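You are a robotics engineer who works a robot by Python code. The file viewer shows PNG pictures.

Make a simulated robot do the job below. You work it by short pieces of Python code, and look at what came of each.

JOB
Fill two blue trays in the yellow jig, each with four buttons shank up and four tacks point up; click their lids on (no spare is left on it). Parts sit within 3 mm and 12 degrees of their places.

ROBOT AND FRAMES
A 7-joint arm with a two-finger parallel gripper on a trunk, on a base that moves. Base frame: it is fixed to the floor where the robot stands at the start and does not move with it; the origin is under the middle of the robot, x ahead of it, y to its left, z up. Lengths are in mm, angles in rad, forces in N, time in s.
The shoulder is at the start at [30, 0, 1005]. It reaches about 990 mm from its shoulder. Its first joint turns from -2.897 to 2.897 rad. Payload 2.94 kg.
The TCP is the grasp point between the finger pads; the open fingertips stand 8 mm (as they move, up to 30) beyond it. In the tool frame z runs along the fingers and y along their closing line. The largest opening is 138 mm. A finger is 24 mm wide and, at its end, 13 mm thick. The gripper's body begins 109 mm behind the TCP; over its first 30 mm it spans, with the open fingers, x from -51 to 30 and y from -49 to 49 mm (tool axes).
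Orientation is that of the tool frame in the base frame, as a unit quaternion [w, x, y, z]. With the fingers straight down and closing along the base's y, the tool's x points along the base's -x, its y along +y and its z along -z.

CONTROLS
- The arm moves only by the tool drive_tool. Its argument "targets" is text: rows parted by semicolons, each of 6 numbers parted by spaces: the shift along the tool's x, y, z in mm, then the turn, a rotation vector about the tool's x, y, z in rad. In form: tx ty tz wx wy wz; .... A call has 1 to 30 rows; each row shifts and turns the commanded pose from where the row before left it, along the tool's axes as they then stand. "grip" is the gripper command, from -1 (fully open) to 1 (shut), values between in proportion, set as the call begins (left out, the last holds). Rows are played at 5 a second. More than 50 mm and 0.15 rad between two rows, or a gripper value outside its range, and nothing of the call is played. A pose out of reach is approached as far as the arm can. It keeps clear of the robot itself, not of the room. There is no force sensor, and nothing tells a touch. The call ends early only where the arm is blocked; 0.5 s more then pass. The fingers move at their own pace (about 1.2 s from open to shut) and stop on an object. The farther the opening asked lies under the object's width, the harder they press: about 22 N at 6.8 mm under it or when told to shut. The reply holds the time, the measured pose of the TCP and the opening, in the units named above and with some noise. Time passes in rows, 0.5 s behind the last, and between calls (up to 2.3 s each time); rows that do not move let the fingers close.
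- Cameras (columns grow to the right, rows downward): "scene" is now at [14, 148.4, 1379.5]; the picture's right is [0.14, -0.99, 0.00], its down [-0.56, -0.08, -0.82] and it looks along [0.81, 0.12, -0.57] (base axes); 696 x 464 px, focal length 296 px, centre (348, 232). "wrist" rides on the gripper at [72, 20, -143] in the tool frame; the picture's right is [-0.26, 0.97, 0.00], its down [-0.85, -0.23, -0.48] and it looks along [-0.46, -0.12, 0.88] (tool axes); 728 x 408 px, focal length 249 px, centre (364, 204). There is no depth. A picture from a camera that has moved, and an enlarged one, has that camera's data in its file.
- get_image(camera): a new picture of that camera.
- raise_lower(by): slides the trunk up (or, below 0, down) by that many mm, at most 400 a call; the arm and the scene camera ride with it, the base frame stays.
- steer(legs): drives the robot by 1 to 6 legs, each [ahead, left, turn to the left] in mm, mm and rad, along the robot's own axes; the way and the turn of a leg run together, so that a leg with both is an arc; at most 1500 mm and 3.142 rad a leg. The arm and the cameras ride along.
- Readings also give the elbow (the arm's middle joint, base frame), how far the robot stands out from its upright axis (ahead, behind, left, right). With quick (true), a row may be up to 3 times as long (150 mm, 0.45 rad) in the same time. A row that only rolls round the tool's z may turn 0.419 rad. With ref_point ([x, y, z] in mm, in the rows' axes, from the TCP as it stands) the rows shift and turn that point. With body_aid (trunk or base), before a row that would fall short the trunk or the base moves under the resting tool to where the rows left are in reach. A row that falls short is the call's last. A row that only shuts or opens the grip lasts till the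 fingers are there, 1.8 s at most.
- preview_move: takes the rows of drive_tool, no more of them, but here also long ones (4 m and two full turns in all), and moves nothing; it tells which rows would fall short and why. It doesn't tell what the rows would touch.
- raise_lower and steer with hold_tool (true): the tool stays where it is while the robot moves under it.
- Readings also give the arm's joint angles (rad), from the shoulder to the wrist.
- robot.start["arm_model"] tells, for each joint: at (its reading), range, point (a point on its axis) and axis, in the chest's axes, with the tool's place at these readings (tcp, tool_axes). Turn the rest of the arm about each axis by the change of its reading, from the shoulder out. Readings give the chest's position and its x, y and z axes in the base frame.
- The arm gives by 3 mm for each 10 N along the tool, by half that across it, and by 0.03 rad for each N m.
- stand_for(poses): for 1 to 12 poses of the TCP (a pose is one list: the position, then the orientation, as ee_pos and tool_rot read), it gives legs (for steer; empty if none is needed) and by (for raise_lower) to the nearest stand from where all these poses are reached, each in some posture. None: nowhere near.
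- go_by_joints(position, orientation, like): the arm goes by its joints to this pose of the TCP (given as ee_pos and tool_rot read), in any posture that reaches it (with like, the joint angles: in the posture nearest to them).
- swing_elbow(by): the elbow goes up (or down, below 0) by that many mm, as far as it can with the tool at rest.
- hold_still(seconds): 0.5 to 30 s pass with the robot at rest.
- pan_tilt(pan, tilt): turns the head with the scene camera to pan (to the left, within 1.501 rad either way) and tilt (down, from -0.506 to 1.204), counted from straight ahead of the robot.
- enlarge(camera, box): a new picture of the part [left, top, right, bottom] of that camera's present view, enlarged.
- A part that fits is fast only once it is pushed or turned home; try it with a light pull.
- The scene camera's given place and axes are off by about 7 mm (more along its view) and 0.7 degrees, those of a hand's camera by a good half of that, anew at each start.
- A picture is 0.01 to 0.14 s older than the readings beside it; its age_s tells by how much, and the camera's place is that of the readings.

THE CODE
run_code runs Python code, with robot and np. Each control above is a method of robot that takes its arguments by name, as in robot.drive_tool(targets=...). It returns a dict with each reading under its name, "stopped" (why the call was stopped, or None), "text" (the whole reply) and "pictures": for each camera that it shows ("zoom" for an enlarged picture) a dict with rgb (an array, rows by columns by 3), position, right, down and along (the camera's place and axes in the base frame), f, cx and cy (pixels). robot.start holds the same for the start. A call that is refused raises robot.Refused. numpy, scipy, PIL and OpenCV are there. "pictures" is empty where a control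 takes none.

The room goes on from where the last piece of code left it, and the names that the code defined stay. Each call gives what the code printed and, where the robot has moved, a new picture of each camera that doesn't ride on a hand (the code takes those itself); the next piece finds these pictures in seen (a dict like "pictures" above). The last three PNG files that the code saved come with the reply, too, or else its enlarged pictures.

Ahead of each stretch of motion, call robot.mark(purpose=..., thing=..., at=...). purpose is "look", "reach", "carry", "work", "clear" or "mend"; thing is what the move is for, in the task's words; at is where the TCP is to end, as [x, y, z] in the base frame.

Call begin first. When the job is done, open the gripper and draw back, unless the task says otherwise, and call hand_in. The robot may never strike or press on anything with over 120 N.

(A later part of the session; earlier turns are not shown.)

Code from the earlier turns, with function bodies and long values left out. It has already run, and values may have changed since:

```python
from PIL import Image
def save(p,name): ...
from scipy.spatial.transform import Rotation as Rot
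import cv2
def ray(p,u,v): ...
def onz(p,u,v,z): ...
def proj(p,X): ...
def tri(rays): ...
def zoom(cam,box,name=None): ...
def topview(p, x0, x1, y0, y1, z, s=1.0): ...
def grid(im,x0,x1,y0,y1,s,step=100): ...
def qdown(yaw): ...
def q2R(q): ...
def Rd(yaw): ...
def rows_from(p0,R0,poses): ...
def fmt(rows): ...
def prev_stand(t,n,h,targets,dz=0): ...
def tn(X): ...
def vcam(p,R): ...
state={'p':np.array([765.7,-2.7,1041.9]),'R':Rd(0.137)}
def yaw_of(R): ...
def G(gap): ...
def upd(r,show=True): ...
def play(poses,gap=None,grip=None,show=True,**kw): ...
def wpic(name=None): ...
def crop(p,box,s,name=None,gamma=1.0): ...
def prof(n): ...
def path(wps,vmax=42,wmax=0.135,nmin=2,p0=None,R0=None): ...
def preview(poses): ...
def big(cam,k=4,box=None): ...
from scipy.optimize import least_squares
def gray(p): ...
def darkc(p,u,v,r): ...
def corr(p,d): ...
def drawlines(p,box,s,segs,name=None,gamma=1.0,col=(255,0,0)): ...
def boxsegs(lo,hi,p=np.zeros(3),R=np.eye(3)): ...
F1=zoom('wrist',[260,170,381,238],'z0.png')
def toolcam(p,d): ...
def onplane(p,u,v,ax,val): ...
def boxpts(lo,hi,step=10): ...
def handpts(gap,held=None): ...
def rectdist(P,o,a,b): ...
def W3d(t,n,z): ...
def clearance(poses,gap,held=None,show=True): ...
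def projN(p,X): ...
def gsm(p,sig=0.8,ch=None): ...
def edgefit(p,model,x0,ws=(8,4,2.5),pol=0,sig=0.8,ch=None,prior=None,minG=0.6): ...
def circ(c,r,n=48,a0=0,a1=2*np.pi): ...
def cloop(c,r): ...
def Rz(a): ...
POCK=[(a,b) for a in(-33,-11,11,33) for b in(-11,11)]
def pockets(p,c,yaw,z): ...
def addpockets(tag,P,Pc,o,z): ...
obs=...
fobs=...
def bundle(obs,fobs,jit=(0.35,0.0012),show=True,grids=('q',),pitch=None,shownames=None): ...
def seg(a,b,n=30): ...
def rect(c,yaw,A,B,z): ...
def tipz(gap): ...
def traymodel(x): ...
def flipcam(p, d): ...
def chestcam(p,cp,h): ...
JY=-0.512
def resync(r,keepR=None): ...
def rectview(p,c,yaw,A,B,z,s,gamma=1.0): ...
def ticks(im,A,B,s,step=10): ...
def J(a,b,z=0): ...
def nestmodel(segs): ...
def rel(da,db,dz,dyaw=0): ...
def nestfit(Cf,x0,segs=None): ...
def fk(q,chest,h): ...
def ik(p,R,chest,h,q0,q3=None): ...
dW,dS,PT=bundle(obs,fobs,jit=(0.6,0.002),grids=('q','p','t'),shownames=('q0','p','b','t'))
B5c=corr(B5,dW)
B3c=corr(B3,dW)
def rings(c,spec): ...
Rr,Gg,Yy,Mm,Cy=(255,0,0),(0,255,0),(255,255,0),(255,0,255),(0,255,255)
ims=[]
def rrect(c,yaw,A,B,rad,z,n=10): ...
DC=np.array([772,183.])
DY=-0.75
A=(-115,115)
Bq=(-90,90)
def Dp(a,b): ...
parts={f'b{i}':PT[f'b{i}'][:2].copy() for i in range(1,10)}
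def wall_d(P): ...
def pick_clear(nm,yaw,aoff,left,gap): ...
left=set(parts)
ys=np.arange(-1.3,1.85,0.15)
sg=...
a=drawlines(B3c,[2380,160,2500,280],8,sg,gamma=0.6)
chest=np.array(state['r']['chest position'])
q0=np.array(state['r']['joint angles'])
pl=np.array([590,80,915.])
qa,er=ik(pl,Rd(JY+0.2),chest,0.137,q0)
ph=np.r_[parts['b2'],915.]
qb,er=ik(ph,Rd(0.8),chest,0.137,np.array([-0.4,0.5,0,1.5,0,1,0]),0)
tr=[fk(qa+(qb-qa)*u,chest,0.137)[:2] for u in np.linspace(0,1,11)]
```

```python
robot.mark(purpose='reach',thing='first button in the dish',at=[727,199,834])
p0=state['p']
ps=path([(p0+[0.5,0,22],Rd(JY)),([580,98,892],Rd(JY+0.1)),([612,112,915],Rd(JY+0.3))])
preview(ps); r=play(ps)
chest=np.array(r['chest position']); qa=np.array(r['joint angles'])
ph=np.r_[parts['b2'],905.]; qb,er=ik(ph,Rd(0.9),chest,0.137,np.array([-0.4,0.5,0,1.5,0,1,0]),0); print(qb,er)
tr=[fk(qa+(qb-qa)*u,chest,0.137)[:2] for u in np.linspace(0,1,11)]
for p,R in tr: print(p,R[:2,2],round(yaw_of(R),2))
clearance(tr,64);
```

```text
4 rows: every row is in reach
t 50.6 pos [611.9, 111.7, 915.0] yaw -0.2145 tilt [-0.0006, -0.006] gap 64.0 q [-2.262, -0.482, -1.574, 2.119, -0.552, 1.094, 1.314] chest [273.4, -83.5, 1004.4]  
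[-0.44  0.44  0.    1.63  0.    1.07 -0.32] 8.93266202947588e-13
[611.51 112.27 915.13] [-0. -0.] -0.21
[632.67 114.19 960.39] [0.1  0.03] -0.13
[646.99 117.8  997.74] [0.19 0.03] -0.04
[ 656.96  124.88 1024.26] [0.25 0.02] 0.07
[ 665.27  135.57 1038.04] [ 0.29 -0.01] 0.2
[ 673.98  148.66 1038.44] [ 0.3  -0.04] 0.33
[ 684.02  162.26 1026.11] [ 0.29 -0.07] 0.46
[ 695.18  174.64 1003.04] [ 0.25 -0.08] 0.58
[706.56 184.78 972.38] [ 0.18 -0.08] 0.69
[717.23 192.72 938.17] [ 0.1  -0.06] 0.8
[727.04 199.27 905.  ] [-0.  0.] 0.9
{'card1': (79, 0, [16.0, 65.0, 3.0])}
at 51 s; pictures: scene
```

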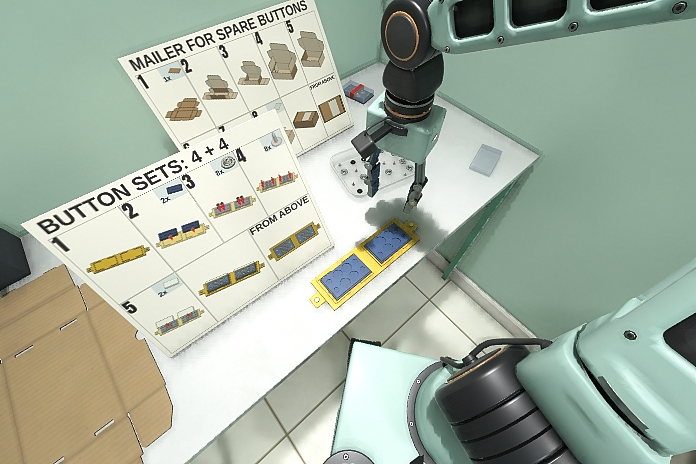

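```python
B8=big('wrist',box=[182,0,728,306])
def R2q(R): q=Rot.from_matrix(R).as_quat(); return [float(q[3]),float(q[0]),float(q[1]),float(q[2])]
r=robot.go_by_joints(position=[float(x) for x in ph],orientation=R2q(Rd(0.9)),like=[float(x) for x in qb]); upd(r); print(r['elbow'])
if not r['stopped'] and r['joint angles'][1]>0:
    # arc: displacement along the mean heading
    d=np.array([262-273.4,-138+83.5,0]); v=Rz(-(0.137+0.27))@d
    print(v)
    r=robot.steer(legs=[[float(v[0]),float(v[1]),0.54]],hold_tool=True); upd(r); print(r['text'])
```

```text
t 55.0 pos [725.9, 198.9, 904.7] yaw 0.8996 tilt [0.0, 0.0] gap 64.0 q [-0.449, 0.438, -0.003, 1.635, 0.002, 1.068, -0.318] chest [273.3, -83.6, 1004.1]  
[460.6, 21.2, 1313.8]
[-32.04 -45.54   0.  ]
t 59.9 pos [727.6, 198.8, 905.2] yaw 0.8951 tilt [-0.0035, 0.0027] gap 64.0 q [-0.07, 0.543, -0.176, 1.475, 0.103, 1.136, -0.346] chest [262.9, -136.9, 1004.0]  
clock: 59.9
ee_pos: [727.6, 198.8, 905.2]
tool_rot: [-0.001, -0.433, 0.902, 0.002]
finger_gap: 64.0
joint angles: [-0.07, 0.543, -0.176, 1.475, 0.103, 1.136, -0.346]
elbow: [446.9, 21.4, 1294.0]
trunk travel left (down, up): [-224.0, 229.0]
robot x, y, heading: [262.1, -136.1, 0.676]
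stands out: [627.0, 283.0, 283.0, 283.0]
chest position: [262.9, -136.9, 1004.0]
chest axes: [[0.7803, 0.6255, 0.0001], [-0.6255, 0.7803, -0.0002], [-0.0002, 0.0001, 1.0]]
head pan, tilt: [0.199, 1.0]
at 60 s; pictures: scene, 243_zoom.png, 244_zoom.png, 245_zoom.png
```

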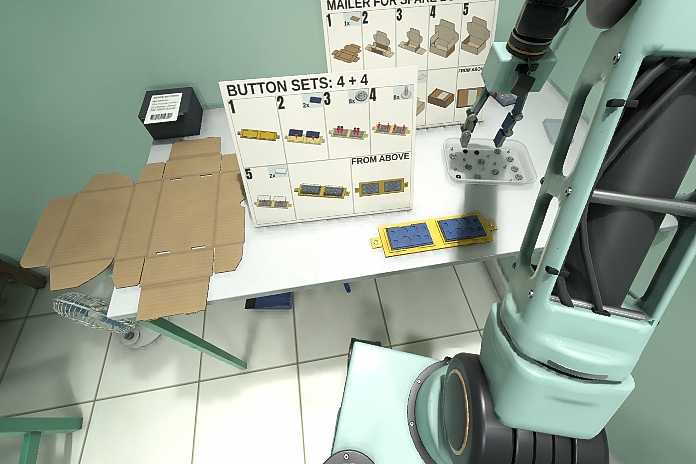

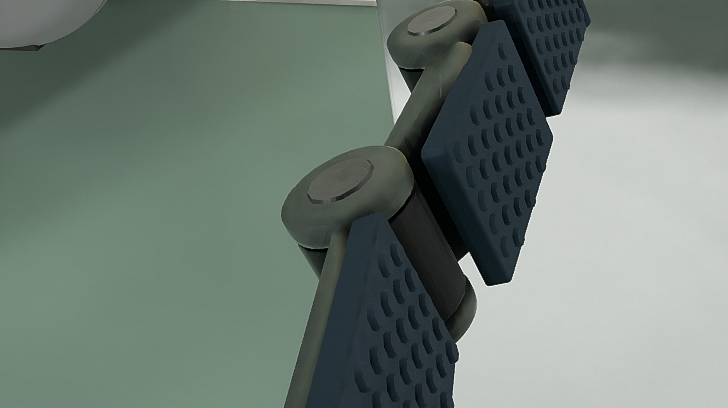

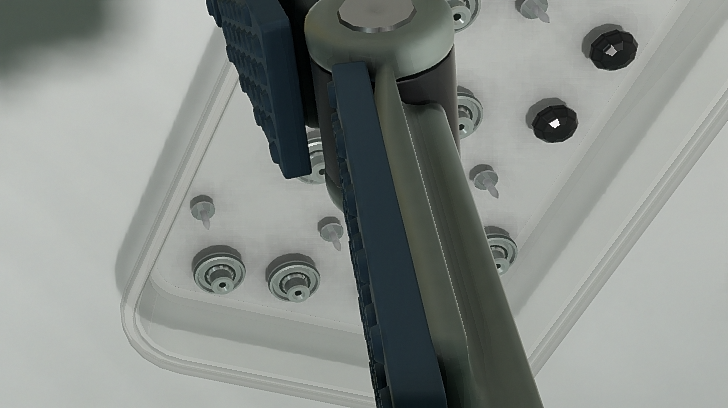

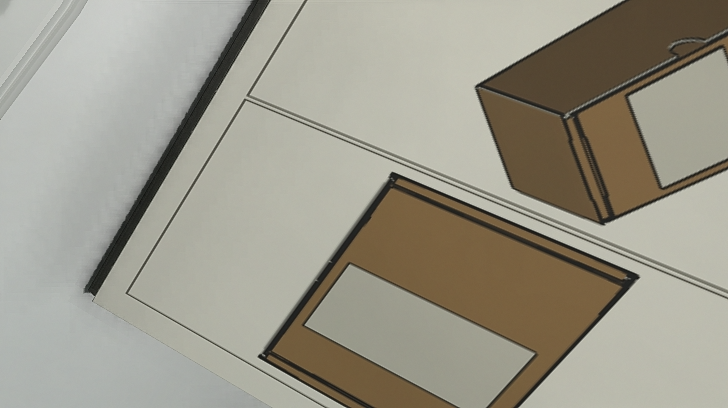

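```python
r=robot.raise_lower(by=58,hold_tool=True); upd(r)
state['p']=state['m'].copy(); state['R']=Rd(0.9)
B9=big('wrist',box=[182,0,546,306]); crop(B9,[728,200,2184,1224],1.2,'z0.png')
B9c=corr(B9,dW); B8c=corr(B8,dW)
for P,Pc in((B9,B9c),(B8,B8c)):
    for i in range(9):
        X=PT[f'b{i+1}']; uv=proj(Pc,X)
        if 10<uv[0]<2900 and 10<uv[1]<1210: a=darkc(P,uv[0]-.5,uv[1]-.5,8); print(i+1,uv.round(1),(a-uv).round(1),end=' | ')
    print()
crop(B8,[728,0,2500,1224],0.8,'z1.png');
```

```text
t 61.2 pos [728.0, 199.2, 905.2] yaw 0.8951 tilt [-0.0027, 0.0009] gap 64.0 q [-0.066, 0.609, -0.171, 1.543, 0.119, 1.002, -0.358] chest [262.8, -137.8, 1061.2]  
1 [1613.4  742.3] [0.4 2.1] | 2 [1463.4  634.6] [-0.   2.2] | 3 [1368.2  514.8] [0. 3.] | 4 [1346.9  729.9] [0.4 1.6] | 5 [1208.2  626.8] [0.7 2. ] | 6 [1215.9  882.9] [-0.7 14.2] | 7 [1098.1  819.3] [0.8 1.6] | 8 [1039.9  711.8] [0.9 2. ] | 9 [986.4 617.9] [0.9 2.5] | 
1 [2084.9  765.2] [ 5.1 -2.7] | 2 [1909.   835.1] [ 4.1 -2. ] | 3 [1779.7  856.1] [ 1.2 12.3] | 4 [1912.8  944.9] [ 0.2 -1.5] | 5 [1775.2  989.1] [ 7.5 -0.9] | 6 [1949.5 1083.5] [ 1.9 -0.6] | 7 [1844.5 1122. ] [2.2 1.9] | 8 [1751.2 1110. ] [ 2.9 -0.9] | 9 [1675.6 1101.6] [ 2.9 -0.6] |
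at 61 s; pictures: scene, z0.png, z1.png
```

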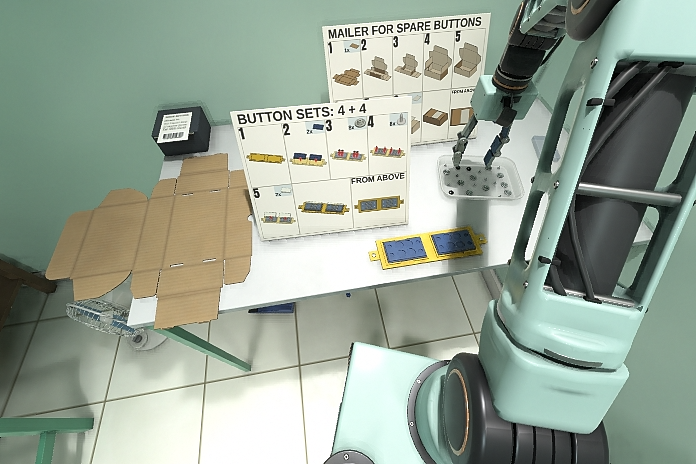

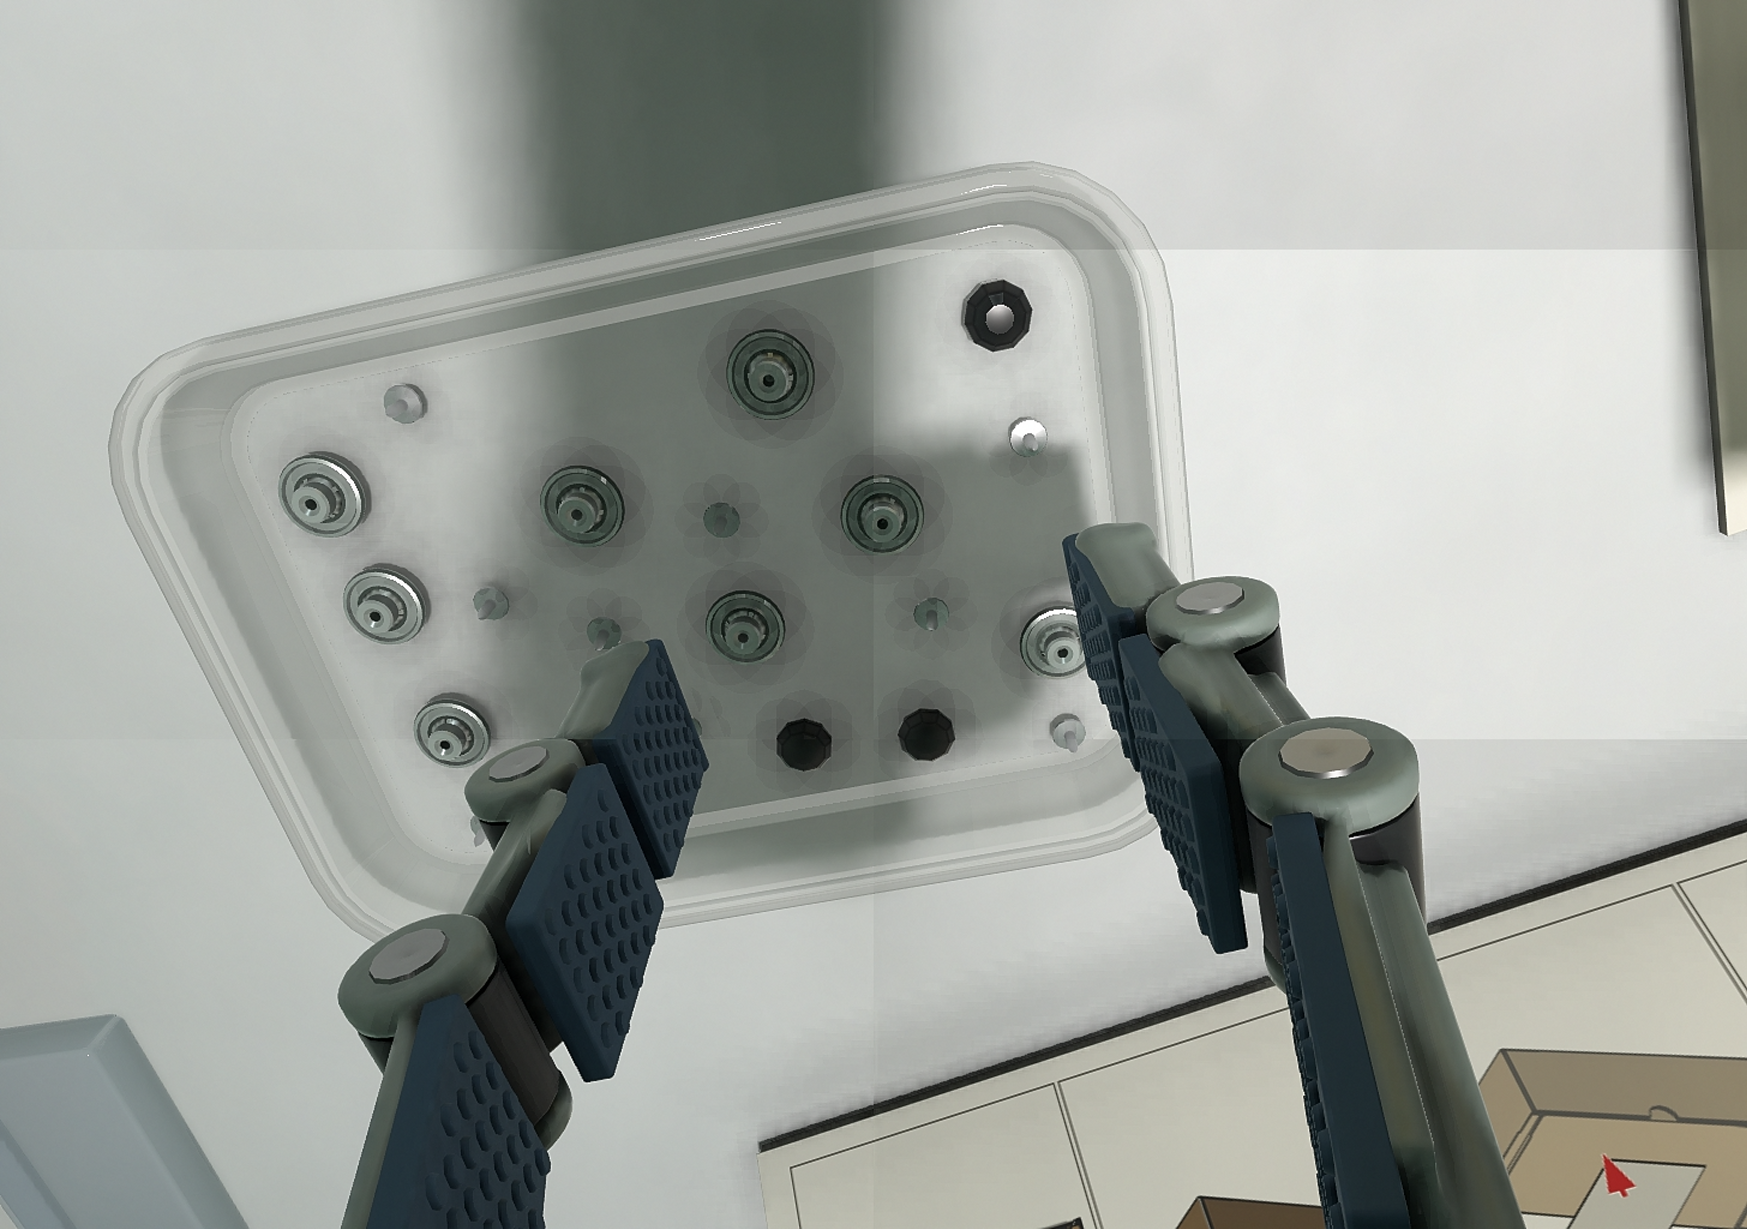

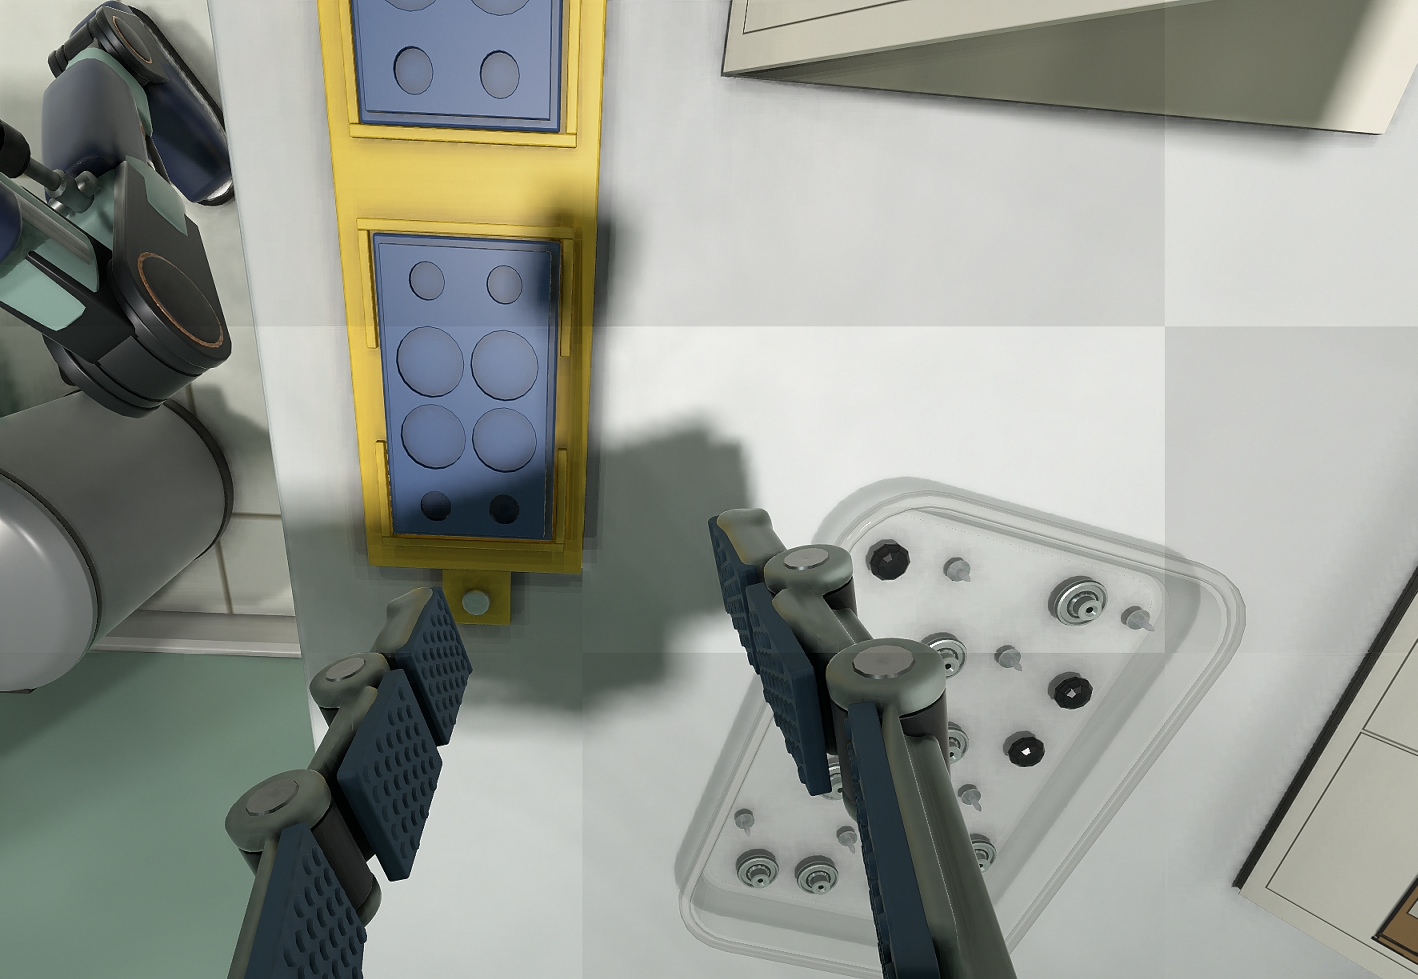

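```python
for P,Pc,idx,off in((B9,B9c,(1,2,3,4,5,7,8,9),[0.5,2]),(B8,B8c,(1,8,9),[3,-1])):
    for i in idx:
        uv=proj(Pc,PT[f'b{i}'])+off; obs.append((f'b{i}',P,'w',*darkc(P,uv[0]-.5,uv[1]-.5,6),0.5))
def tackfit(Pc,c,z=801.6,ws=(7,4,2.5),r=4.0):
    x,q=edgefit(Pc,lambda x:circ([x[0],x[1],z],x[2],40),[c[0],c[1],r],ws=ws,prior=lambda x:[(x[2]-r)/0.1],minG=0.4); return x,q
for nm in('t1','t2','t3','t4','t7','t9'):
    x,q=tackfit(B9c,parts[nm]); print(nm,x,x[:2]-parts[nm],q)
x8,q=edgefit(B8c,traymodel,[569,93.5,812,JY],ws=(10,6,3,2)); print(x8,round(x8[3],4),q)
dW,dS,PT=bundle(obs,fobs,jit=(0.6,0.002),grids=('q','p','t'),shownames=('b',))
for i in range(1,10): parts[f'b{i}']=PT[f'b{i}'][:2].copy()
B9c=corr(B9,dW); B8c=corr(B8,dW)
robot.mark(purpose='reach',thing='button',at=[727,199,834])
c=parts['b2']
r=play([(np.r_[c,z],Rd(0.9)) for z in (893,873,858,851,849)],gap=15); print(state['p'])
C=zoom('wrist',[304,140,425,208],'z0.png'); C2=zoom('wrist',[243,110,486,246],'z1.png')
```

```text
t1 [744.14 266.92   3.9 ] [0.5  0.36] {'n': 35, 'N': 40, 'inl': 0.8857142857142857, 'med': 0.36978116282423146}
t2 [696.41 214.48   3.79] [0.82 0.24] {'n': 36, 'N': 40, 'inl': 1.0, 'med': 0.391178173093764}
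t3 [739.37 222.2    3.95] [0.83 0.4 ] {'n': 37, 'N': 40, 'inl': 0.8378378378378378, 'med': 0.25818995317017035}
t4 [749.08 172.69   3.92] [0.46 0.3 ] {'n': 40, 'N': 40, 'inl': 1.0, 'med': 0.03283087795814077}
t7 [795.61 141.98   3.88] [0.68 0.23] {'n': 38, 'N': 40, 'inl': 0.868421052631579, 'med': 0.33045944228961066}
t9 [766.76 107.09   4.29] [ 0.45 -0.15] {'n': 37, 'N': 40, 'inl': 0.7027027027027027, 'med': 0.6347852340152442}
[567.54  94.53 813.53  -0.52] -0.5201 {'n': 211, 'N': 224, 'inl': 0.8151658767772512, 'med': 0.4907877413582133}
wrist [-0.83 -1.76 -4.39] [0.0027, 0.0008, -0.0052] sd [0.32 0.5  0.78] [0.0017, 0.0015, 0.0013]
scene [-0.94 -0.11 10.92] [-0.0088, -0.0074, -0.0071]
pad half 11.83 {'138': (8.03, 0.69), '76': (26.71, 0.94)}
rms 0.37737718620812827 []
fres [ 0.2 -0.5  0.5 -0.5 -0.5  1.3  0.5  0.4 -0.3 -0.1 -0.2  0.6  0.  -0.6  0.1 -0.6]
jit [[-0.1, -0.0, 0.0, 0.4, -0.5, 0.5], [0.0, 0.0, 0.1, -0.3, 0.1, -0.6], [0.1, 0.0, -0.0, -0.3, 0.2, -0.1], [-0.3, 0.1, 0.4, -0.3, -0.6, -0.3], [-0.2, 0.3, 0.7, -0.4, -1.1, 0.5], [-0.1, -0.2, -0.5, 1.6, 0.3, -0.2], [0.1, -0.3, -0.3, 0.6, -0.1, 0.0], [-0.0, 0.0, -0.0, 0.0, 0.3, -1.1], [-0.0, 0.1, -0.1, -0.1, 0.1, 0.1], [-0.1, 0.3, -0.2, -1.8, -0.1, 0.8], [0.2, -0.3, 0.1, 0.7, 0.4, -0.2]]
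b1 [727.08 249.08 808.21] [0.42 0.4  1.11]
b2 [727.12 199.45 808.19] [0.41 0.36 1.11]
b3 [717.07 163.79 808.2 ] [0.4  0.34 1.11]
b4 [766.05 190.26 808.21] [0.46 0.37 1.11]
b5 [763.35 146.94 808.22] [0.46 0.36 1.11]
b6 [827.83 186.38 808.2 ] [0.55 0.41 1.11]
b7 [829.12 149.87 808.21] [0.56 0.4  1.11]
b8 [809.39 123.07 808.21] [0.53 0.39 1.11]
b9 [794.25 101.44 808.22] [0.51 0.39 1.11]
t 62.4 pos [727.5, 199.7, 850.4] yaw 0.8951 tilt [-0.0045, 0.0001] gap 15.3 q [-0.058, 0.688, -0.157, 1.581, 0.129, 0.888, -0.367] chest [263.2, -136.1, 1061.5]  
[727.12 199.45 849.  ]
at 62 s; pictures: scene, z0.png, z1.png
```

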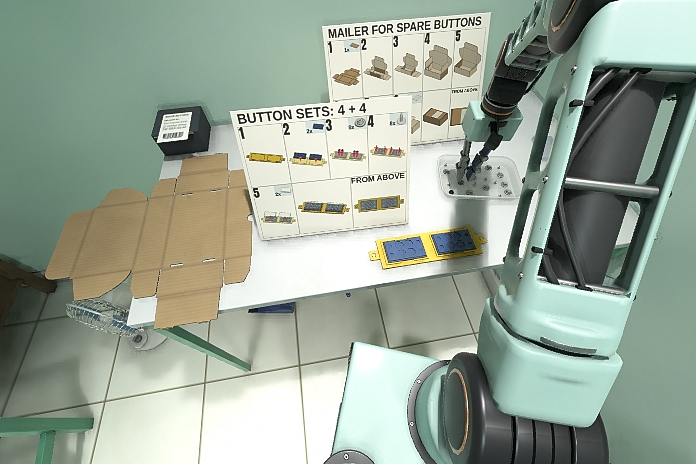

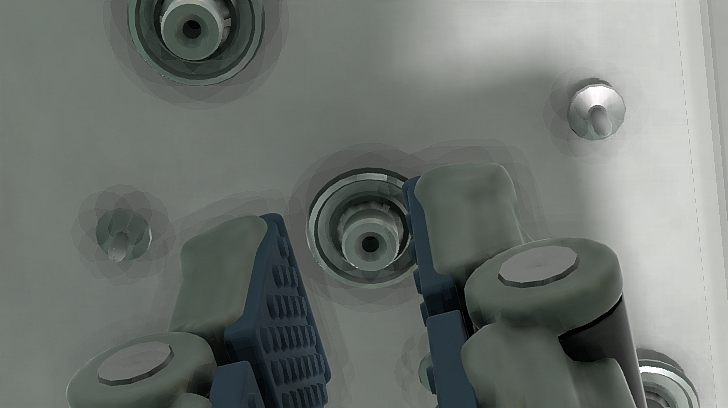

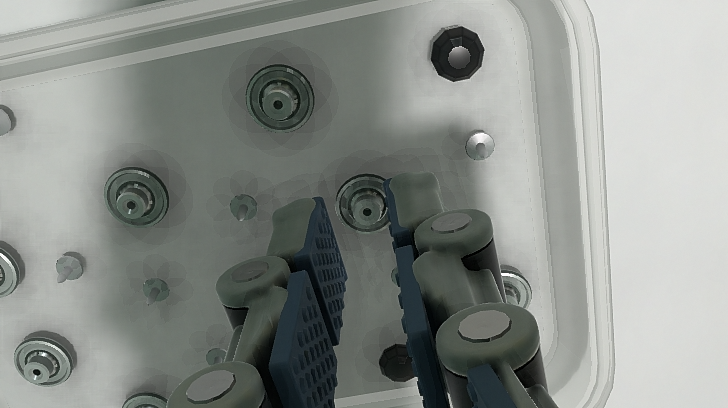

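```python
T=toolcam(C,dW)
print([onplane(T,u,v,0,x).round(2).tolist() for u,v,x in[(280,214,11.83),(330,380,-11.83),(403,180,11.83)]])
T=toolcam(F1,dW); print([onplane(T,u,v,0,x).round(2).tolist() for u,v,x in[(313,97,11.83),(375,254,-11.83)]])
def w2f(X): 
    return Rz(-yaw_of(state['mR']))@(np.array(X,float)-state['m'])
ZH=808.2
def locdish(P,names,rr=5):
    Pf=flipcam(P,dW); O=[];X=[]
    for nm in names:
        Xw=np.r_[parts[nm],ZH]; uv=proj(corr(P,dW),Xw)
        if not(12<uv[0]<P['rgb'].shape[1]-12 and 12<uv[1]<P['rgb'].shape[0]-12): continue
        a=darkc(P,uv[0]-.5,uv[1]-.5,rr); O.append(a); X.append(w2f(Xw))
    O=np.array(O);X=np.array(X)
    def res(x): return np.r_[(projN(Pf,X@Rot.from_rotvec(x[3:]).as_matrix().T+x[:3])-O).ravel()/0.4,x[:3]/1.5,x[3:]/0.006]
    s=least_squares(res,np.zeros(6),loss='soft_l1'); 
    print('locdish',s.x[:3],np.round(s.x[3:],4).tolist(),np.round(s.fun[:-6]*0.4,1).tolist())
    return lambda Xw: Rot.from_rotvec(s.x[3:]).apply(w2f(Xw))+s.x[:3]
f=locdish(C2,['b2','b3','b5','b8']); print(f(np.r_[parts['b2'],ZH]),w2f(np.r_[parts['b2'],ZH]))
Cf=flipcam(C,dW); a=darkc(C,370,243,10); zz=f(np.r_[parts['b2'],ZH])[2]; print(onz(Cf,*a,zz))
c=onz(Cf,*a,zz)
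drawlines(Cf,[270,140,470,320],5,rings(c,[(3.9,zz+0.6,Rr),(8.9,zz-4.3,Gg),(8.9,zz-6,Yy),(3.5,zz-3.7,Cy)]),'z0.png');
```

```text
[[11.83, -7.88, 28.05], [-11.83, -7.98, 27.07], [11.83, 7.93, 29.13]]
[[11.83, -38.11, 26.29], [-11.83, -38.24, 26.37]]
locdish [0.64 0.32 0.98] [0.003, -0.003, 0.0015] [-0.0, -0.4, 0.2, 0.4, -0.2, -0.0]
[  0.34   0.59 -41.22] [ -0.44   0.14 -42.2 ]
[  0.37   0.59 -41.22]
at 62 s; pictures: z0.png
```

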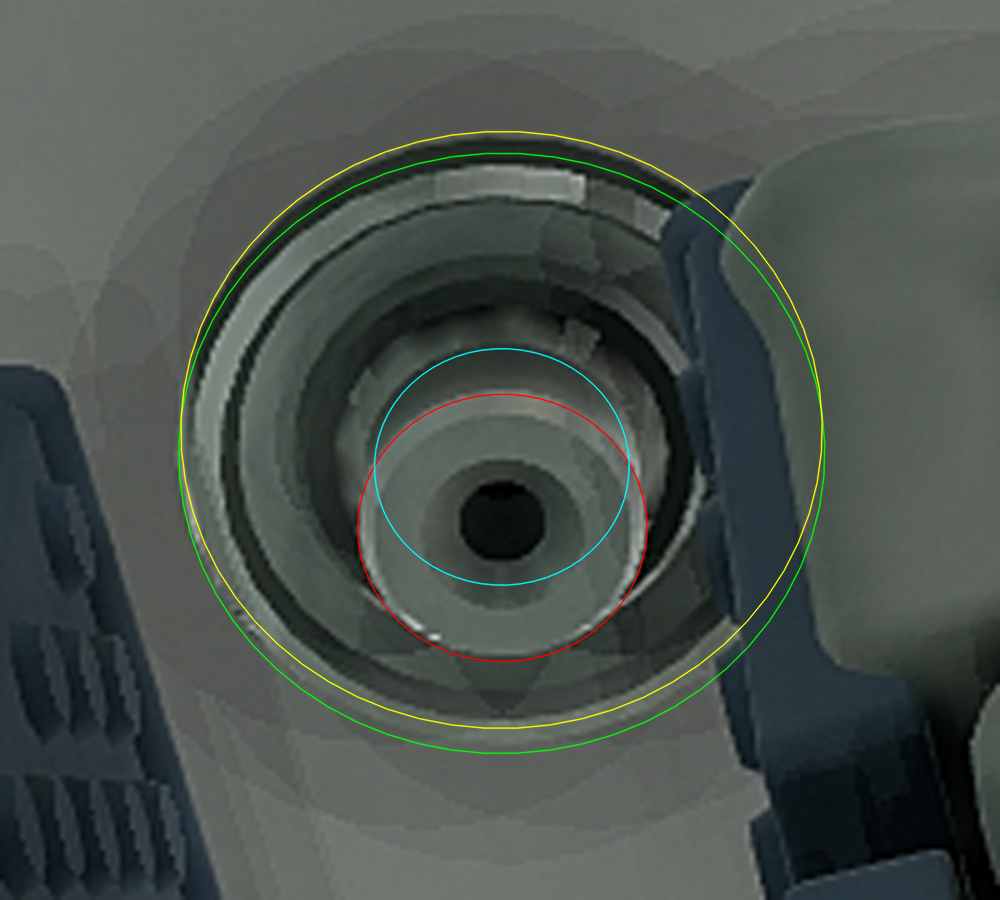

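```python
r=play([rel(0.5,0.5,-6),rel(0.5,0.5,-12),rel(0.5,0.5,-14.8),rel(0.5,0.5,-15.6)]); print(state['p'])
C2=zoom('wrist',[243,110,486,246]); f=locdish(C2,['b2','b3','b5','b8']); X=f(np.r_[parts['b2'],ZH]); print(X)
C=zoom('wrist',[304,140,425,208],'z0.png')
if abs(X[1])<1.8 and -26.3<X[2]<-24:
    r=play([rel(0,0,0)],grip=1)
    C=zoom('wrist',[304,140,425,208],'z1.png'); zoom('scene',[410,135,526,212],'z2.png')
```

```text
t 63.5 pos [726.2, 200.2, 834.5] yaw 0.8951 tilt [-0.0027, 0.0009] gap 15.3 q [-0.056, 0.712, -0.152, 1.59, 0.133, 0.853, -0.368] chest [263.0, -136.2, 1061.6]  
[727.04 200.15 833.4 ]
locdish [0.2  1.43 0.58] [0.0056, 0.0007, 0.0031] [-0.5, -0.1, 0.5, -0.1, -0.1, 0.2]
[  0.17   0.39 -25.73]
t 64.3 pos [725.9, 200.3, 834.1] yaw 0.8951 tilt [-0.0027, 0.0009] gap 7.4 q [-0.056, 0.71, -0.152, 1.592, 0.133, 0.852, -0.368] chest [263.1, -136.1, 1061.5]
at 64 s; pictures: scene, z0.png, z1.png, z2.png
```

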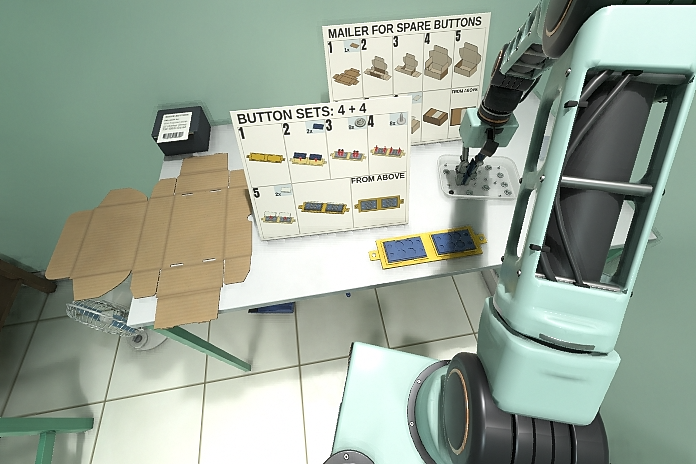

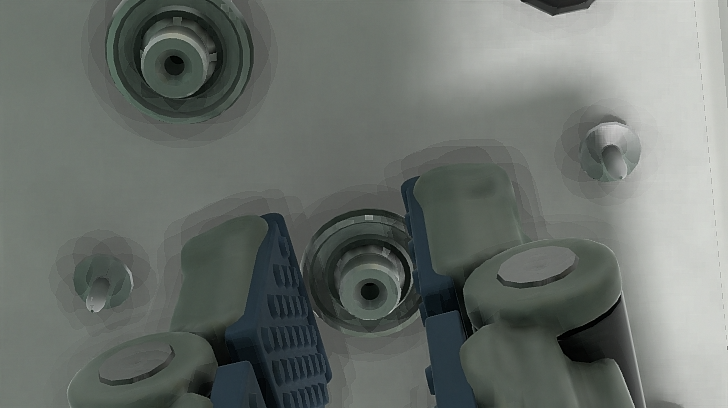

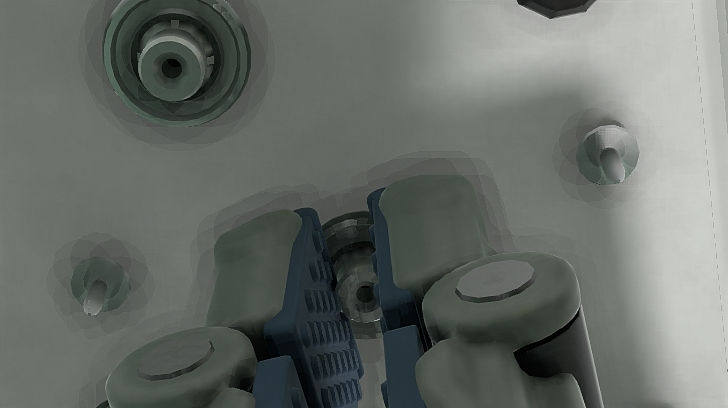

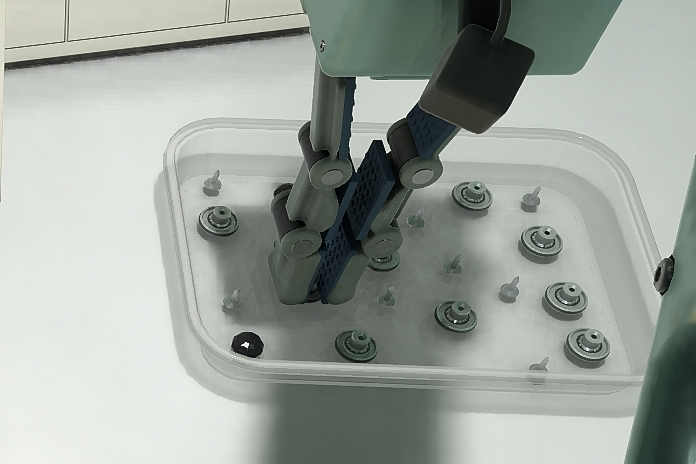

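```python
TZ=812.0
trays={'L':np.array([468.4,150.0,TZ,-0.512]),'R':np.array([568.6,93.8,TZ,-0.516])}
filled={'L':{},'R':{}}
def pocket_w(k,ab): t=trays[k]; return t[:3]+Rz(t[3])@[ab[0],ab[1],0]
def occluded(Pf,X,gap,extra=()):
    h=gap/2; B=[]
    for s in(1,-1):
        for a,b0,b1,z0,z1 in[(13,h-1.5,h+14,-29.3,5),(17,h-1.5,h+25,-10,60),(18,h-1.5,h+42,22,110)]:
            B.append((np.array([-a,min(s*b0,s*b1),z0]),np.array([a,max(s*b0,s*b1),z1])))
    B+=list(extra); o=Pf['position']; D=X-o; occ=np.zeros(len(X),bool)
    with np.errstate(divide='ignore',invalid='ignore'):
        for lo,hi in B:
            t0=(lo-o)/D; t1=(hi-o)/D; tn_=np.minimum(t0,t1).max(1); tf=np.maximum(t0,t1).min(1)
            occ|=(tn_<tf)&(tn_<1)&(tf>0)
    uv=projN(Pf,X); H,W=Pf['rgb'].shape[:2]
    return occ|(uv[:,0]<10)|(uv[:,1]<10)|(uv[:,0]>W-10)|(uv[:,1]>H-10)
def pose6(x): return Rot.from_rotvec([x[4],x[5],0]).as_matrix()@Rz(x[3])
def trayfit(P,k,gap,hold=None,name=None,skip=()):
    Pf=flipcam(P,dW); y=yaw_of(state['mR']); x0=np.r_[w2f(trays[k][:3]),trays[k][3]-y,0,0]
    Pm=[];Tm=[]
    for ab in POCK:
        if (ab in filled[k]) or ab in skip: continue
        bigp=abs(ab[0])<20; p_,t_=circ([ab[0],ab[1],0],9.87 if bigp else 4.88,48 if bigp else 40); Pm.append(p_);Tm.append(t_)
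    Pm=np.vstack(Pm);Tm=np.vstack(Tm)
    ex=[]
    if hold is not None: ex.append((hold[0]-[hold[1],hold[1],0],hold[0]+[hold[1],hold[1],5]))
    for ab,kind in filled[k].items():
        c=pose6(x0)@[ab[0],ab[1],0]+x0[:3]; ex.append((c-[4.5,4.5,0],c+[4.5,4.5,7.5]))
    ok=~occluded(Pf,Pm@pose6(x0).T+x0[:3],gap,ex); Pm=Pm[ok];Tm=Tm[ok]
    model=lambda x:(Pm@pose6(x).T+x[:3],Tm@pose6(x).T)
    prior=lambda x:np.r_[(x[2]-x0[2])/1.5,x[4:]/0.004,(x[3]-x0[3])/0.02]
    best=None
    for da,db in[(0,0),(1.3,0),(-1.3,0),(0,1.3),(0,-1.3)]:
        x,q=edgefit(Pf,model,x0+[da,db,0,0,0,0],ws=(7,4,2.5,2),prior=prior); sc=q['n']*q['inl']
        if best is None or sc>best[0]: best=(sc,x,q)
        if sc>0.88*q['N']: break
    _,x,q=best
    if name:
        a=crop(Pf,[0,0,728,408],2,None,0.6).copy()
        for u,v in projN(Pf,model(x)[0]): cv2.circle(a,(int(round((u*2-.5)*16)),int(round((v*2-.5)*16))),16,(255,0,0),-1,cv2.LINE_AA,4)
        Image.fromarray(a).save(name)
    print('tray',x[:3],np.round(x[3:],4).tolist(),'vs pred',(x-x0)[:3],q)
    return x
def pocket_f(x,ab): return pose6(x)@[ab[0],ab[1],0]+x[:3]
def inhand_button(zh,guess,name=None):
    C=zoom('wrist',[304,140,425,208],name); Cf=flipcam(C,dW); uv=proj(Cf,[guess[0],guess[1],zh])
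    a=darkc(C,uv[0]-.5,uv[1]-.5,10); X=onz(Cf,*a,zh); print('in hand',X); return X
hb=inhand_button(-25.4,(0.2,0))
YB=JY+np.pi/4
def carry_path(tgt,yaw,zh,ztr=872):
    p0=state['p']; y0=yaw_of(state['R']); d=tgt[:2]-p0[:2]; u=d/np.linalg.norm(d)
    wps=[(np.r_[p0[:2]+0.5*u,p0[2]+16],Rd(y0)),(np.r_[p0[:2]+16*u,ztr-6],Rd(y0+0.03*(yaw-y0)))]
    if tn(tgt)[0]<400: mid=J(25,22)[:2]; wps.append((np.r_[mid,ztr],Rd(y0+0.72*(yaw-y0)))); u=(tgt[:2]-mid)/np.linalg.norm(tgt[:2]-mid)
    else: wps.append((np.r_[p0[:2]+d/2,ztr+3],Rd(y0+0.55*(yaw-y0))))
    wps+=[(np.r_[tgt[:2]-9*u,zh+17],Rd(yaw)),(np.r_[tgt[:2],zh+7],Rd(yaw))]
    return path(wps,vmax=42)+[(np.r_[tgt[:2],zh+2],Rd(yaw)),(np.r_[tgt[:2],zh],Rd(yaw))]
cur=('L',(-11,11)); tgt=pocket_w(*cur)-Rz(YB)@[hb[0],hb[1],0]
ps=carry_path(tgt,YB,848.5); cl=clearance(ps,8); t=preview(ps)
if 'every row' in t and min(v[0] for v in cl.values())>15:
    robot.mark(purpose='carry',thing='button to the left tray',at=[float(tgt[0]),float(tgt[1]),843])
    r=play(ps); print(state['p'],r['elbow'])
    hb=inhand_button(-25.4,hb,'z1.png')
    C2=zoom('wrist',[243,100,486,236]); x=trayfit(C2,'L',8,(hb-[0,0,8],10),'z0.png'); print('pocket - part',pocket_f(x,cur[1])-hb)
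```

```text
in hand [  0.14   0.2  -25.4 ]
{'card1': (39, 10, [-16.0, 37.0, 4.0])}
11 rows: every row is in reach
t 66.8 pos [464.1, 165.9, 851.5] yaw 0.2708 tilt [-0.0079, -0.0011] gap 7.4 q [-0.524, 0.255, -0.211, 2.334, 0.113, 0.569, 0.627] chest [263.2, -136.1, 1061.5]  
[464.12 164.75 848.5 ] [335.3, -3.8, 1399.5]
in hand [ -0.27   0.16 -25.4 ]
tray [ -0.52 -16.5  -38.92] [-0.7831, -0.0006, -0.001] vs pred [-0.41 -0.03  0.58] {'n': 140, 'N': 140, 'inl': 0.9571428571428572, 'med': 0.24987718896521027}
pocket - part [ -0.29  -1.11 -13.52]
at 67 s; pictures: scene, z1.png, z0.png
```

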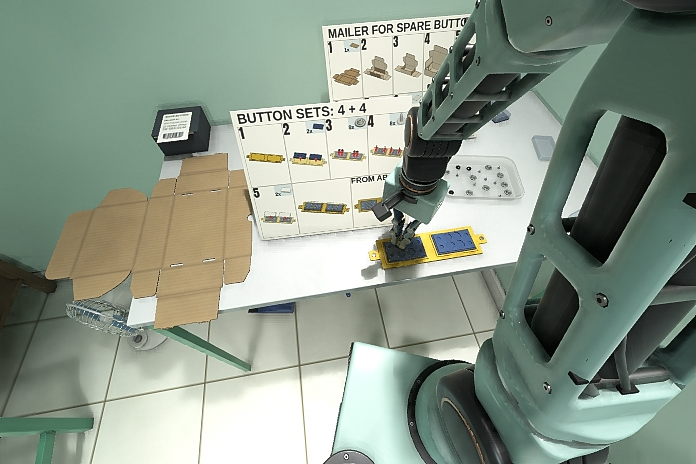

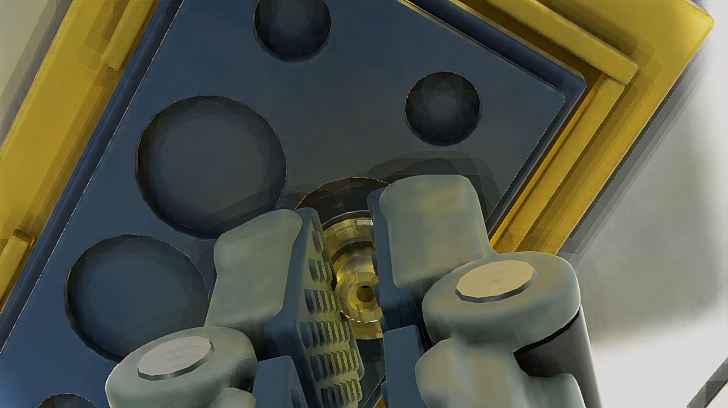

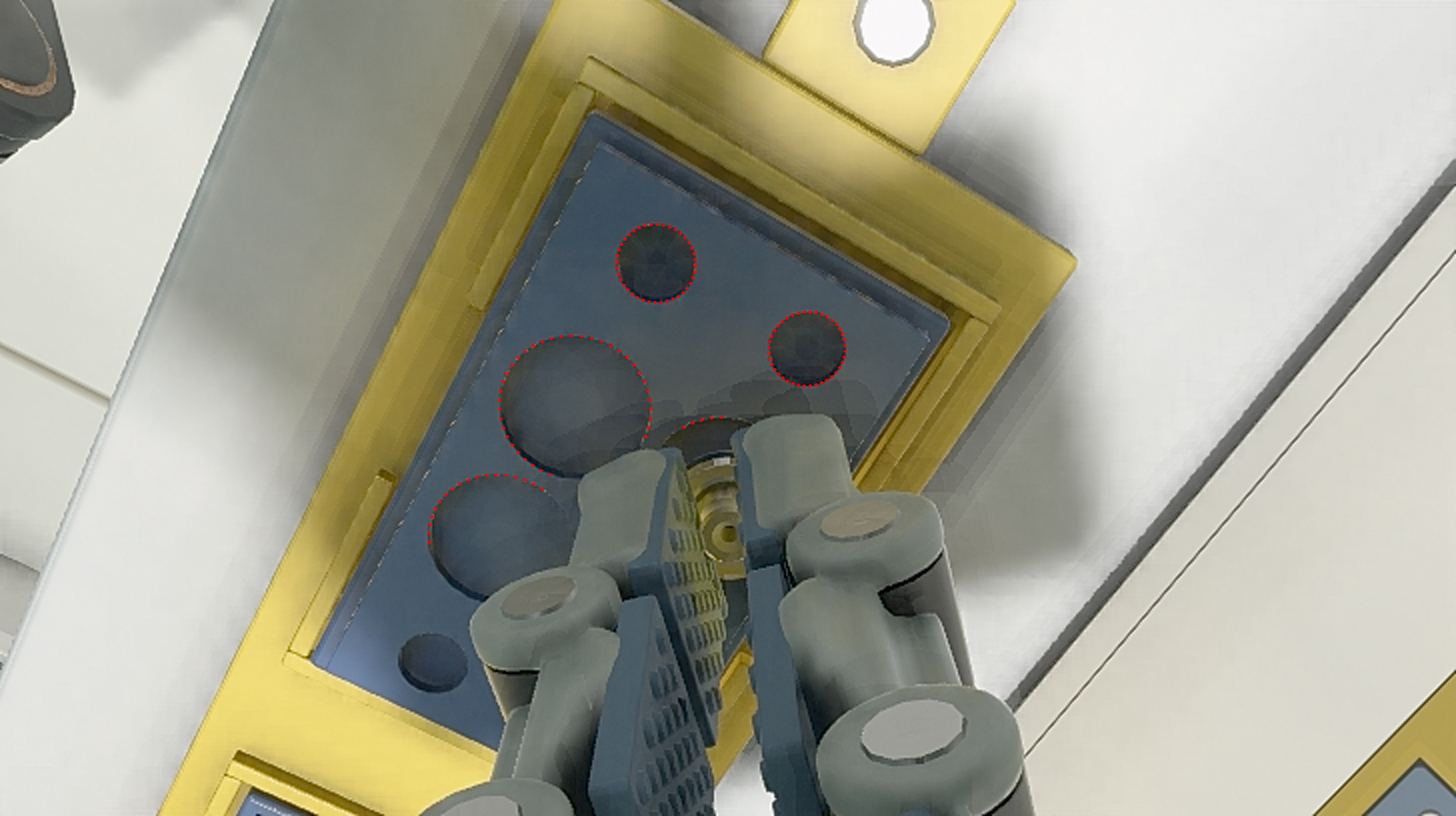

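```python
hb=np.array([0.14,0.05,-25.4])
r=robot.hold_still(seconds=0.5); upd(r)
C2=zoom('wrist',[243,100,486,236]); x=trayfit(C2,'L',8,(hb-[0,0,8],10),'z0.png'); print('pocket - part',pocket_f(x,cur[1])-hb)
```

```text
t 67.3 pos [464.1, 166.0, 851.7] yaw 0.2708 tilt [-0.0079, -0.0011] gap 7.4 q [-0.524, 0.253, -0.211, 2.334, 0.112, 0.569, 0.628] chest [263.2, -136.1, 1061.5]  
tray [ -0.67 -16.54 -38.96] [-0.7844, 0.0002, -0.0004] vs pred [-0.53  0.02  0.74] {'n': 142, 'N': 142, 'inl': 0.9577464788732394, 'med': 0.24693287247100468}
pocket - part [ -0.83  -1.04 -13.55]
at 67 s; pictures: scene, z0.png
```

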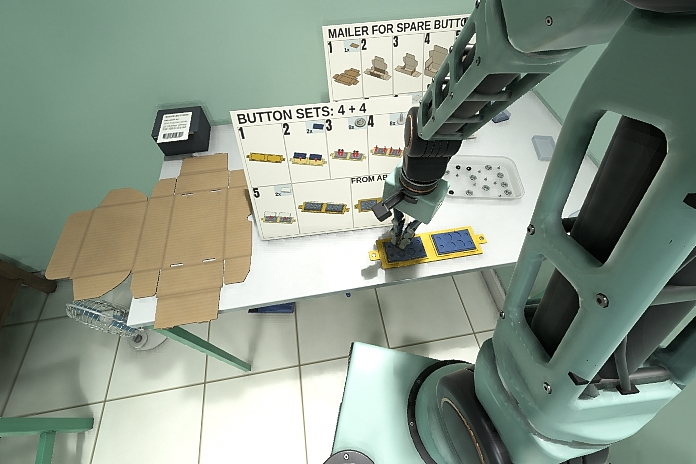

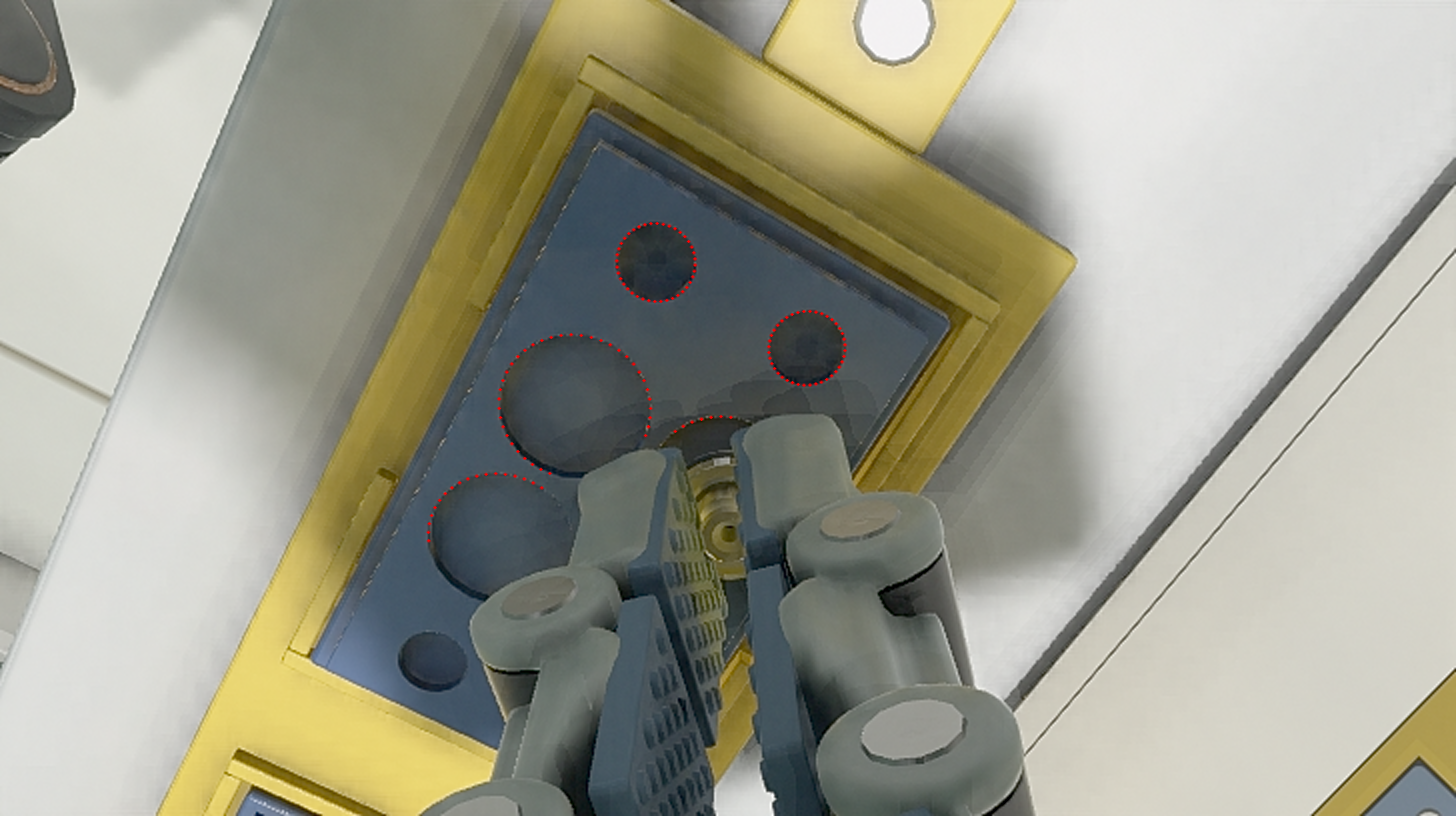

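```python
dR=Rot.from_rotvec([0,0.0045,-0.004]).as_matrix()
state['R']=dR@state['R']; state['p']=np.array([464.1,165.9,850.4])
p0=state['p'].copy()
def at(p0,yaw,da,db,dz): return p0+Rz(yaw)@[da,db,dz],Rd(yaw)
r=play([at(p0,YB,-0.95,-1.0,-2),at(p0,YB,-0.95,-1.0,-5),at(p0,YB,-0.95,-1.0,-7.6)]); print(state['p'])
C2=zoom('wrist',[243,100,486,236]); x=trayfit(C2,'L',8,(hb-[0,0,8],10)); print('pocket - part',pocket_f(x,cur[1])-hb)
C=zoom('wrist',[304,140,425,208],'z1.png'); zoom('scene',[350,205,466,282],'z2.png');
```

```text
t 68.2 pos [465.8, 162.9, 841.2] yaw 0.2708 tilt [0.0003, -0.002] gap 7.4 q [-0.529, 0.269, -0.211, 2.351, 0.108, 0.527, 0.635] chest [263.3, -136.0, 1061.5]  
[463.46 164.68 842.8 ]
tray [  0.17 -14.49 -30.04] [-0.7856, -0.0002, -0.0003] vs pred [ 1.12 -1.36 -0.84] {'n': 117, 'N': 117, 'inl': 0.9316239316239316, 'med': 0.2670789341522388}
pocket - part [ 0.04  1.02 -4.65]
at 68 s; pictures: scene, z1.png, z2.png
```

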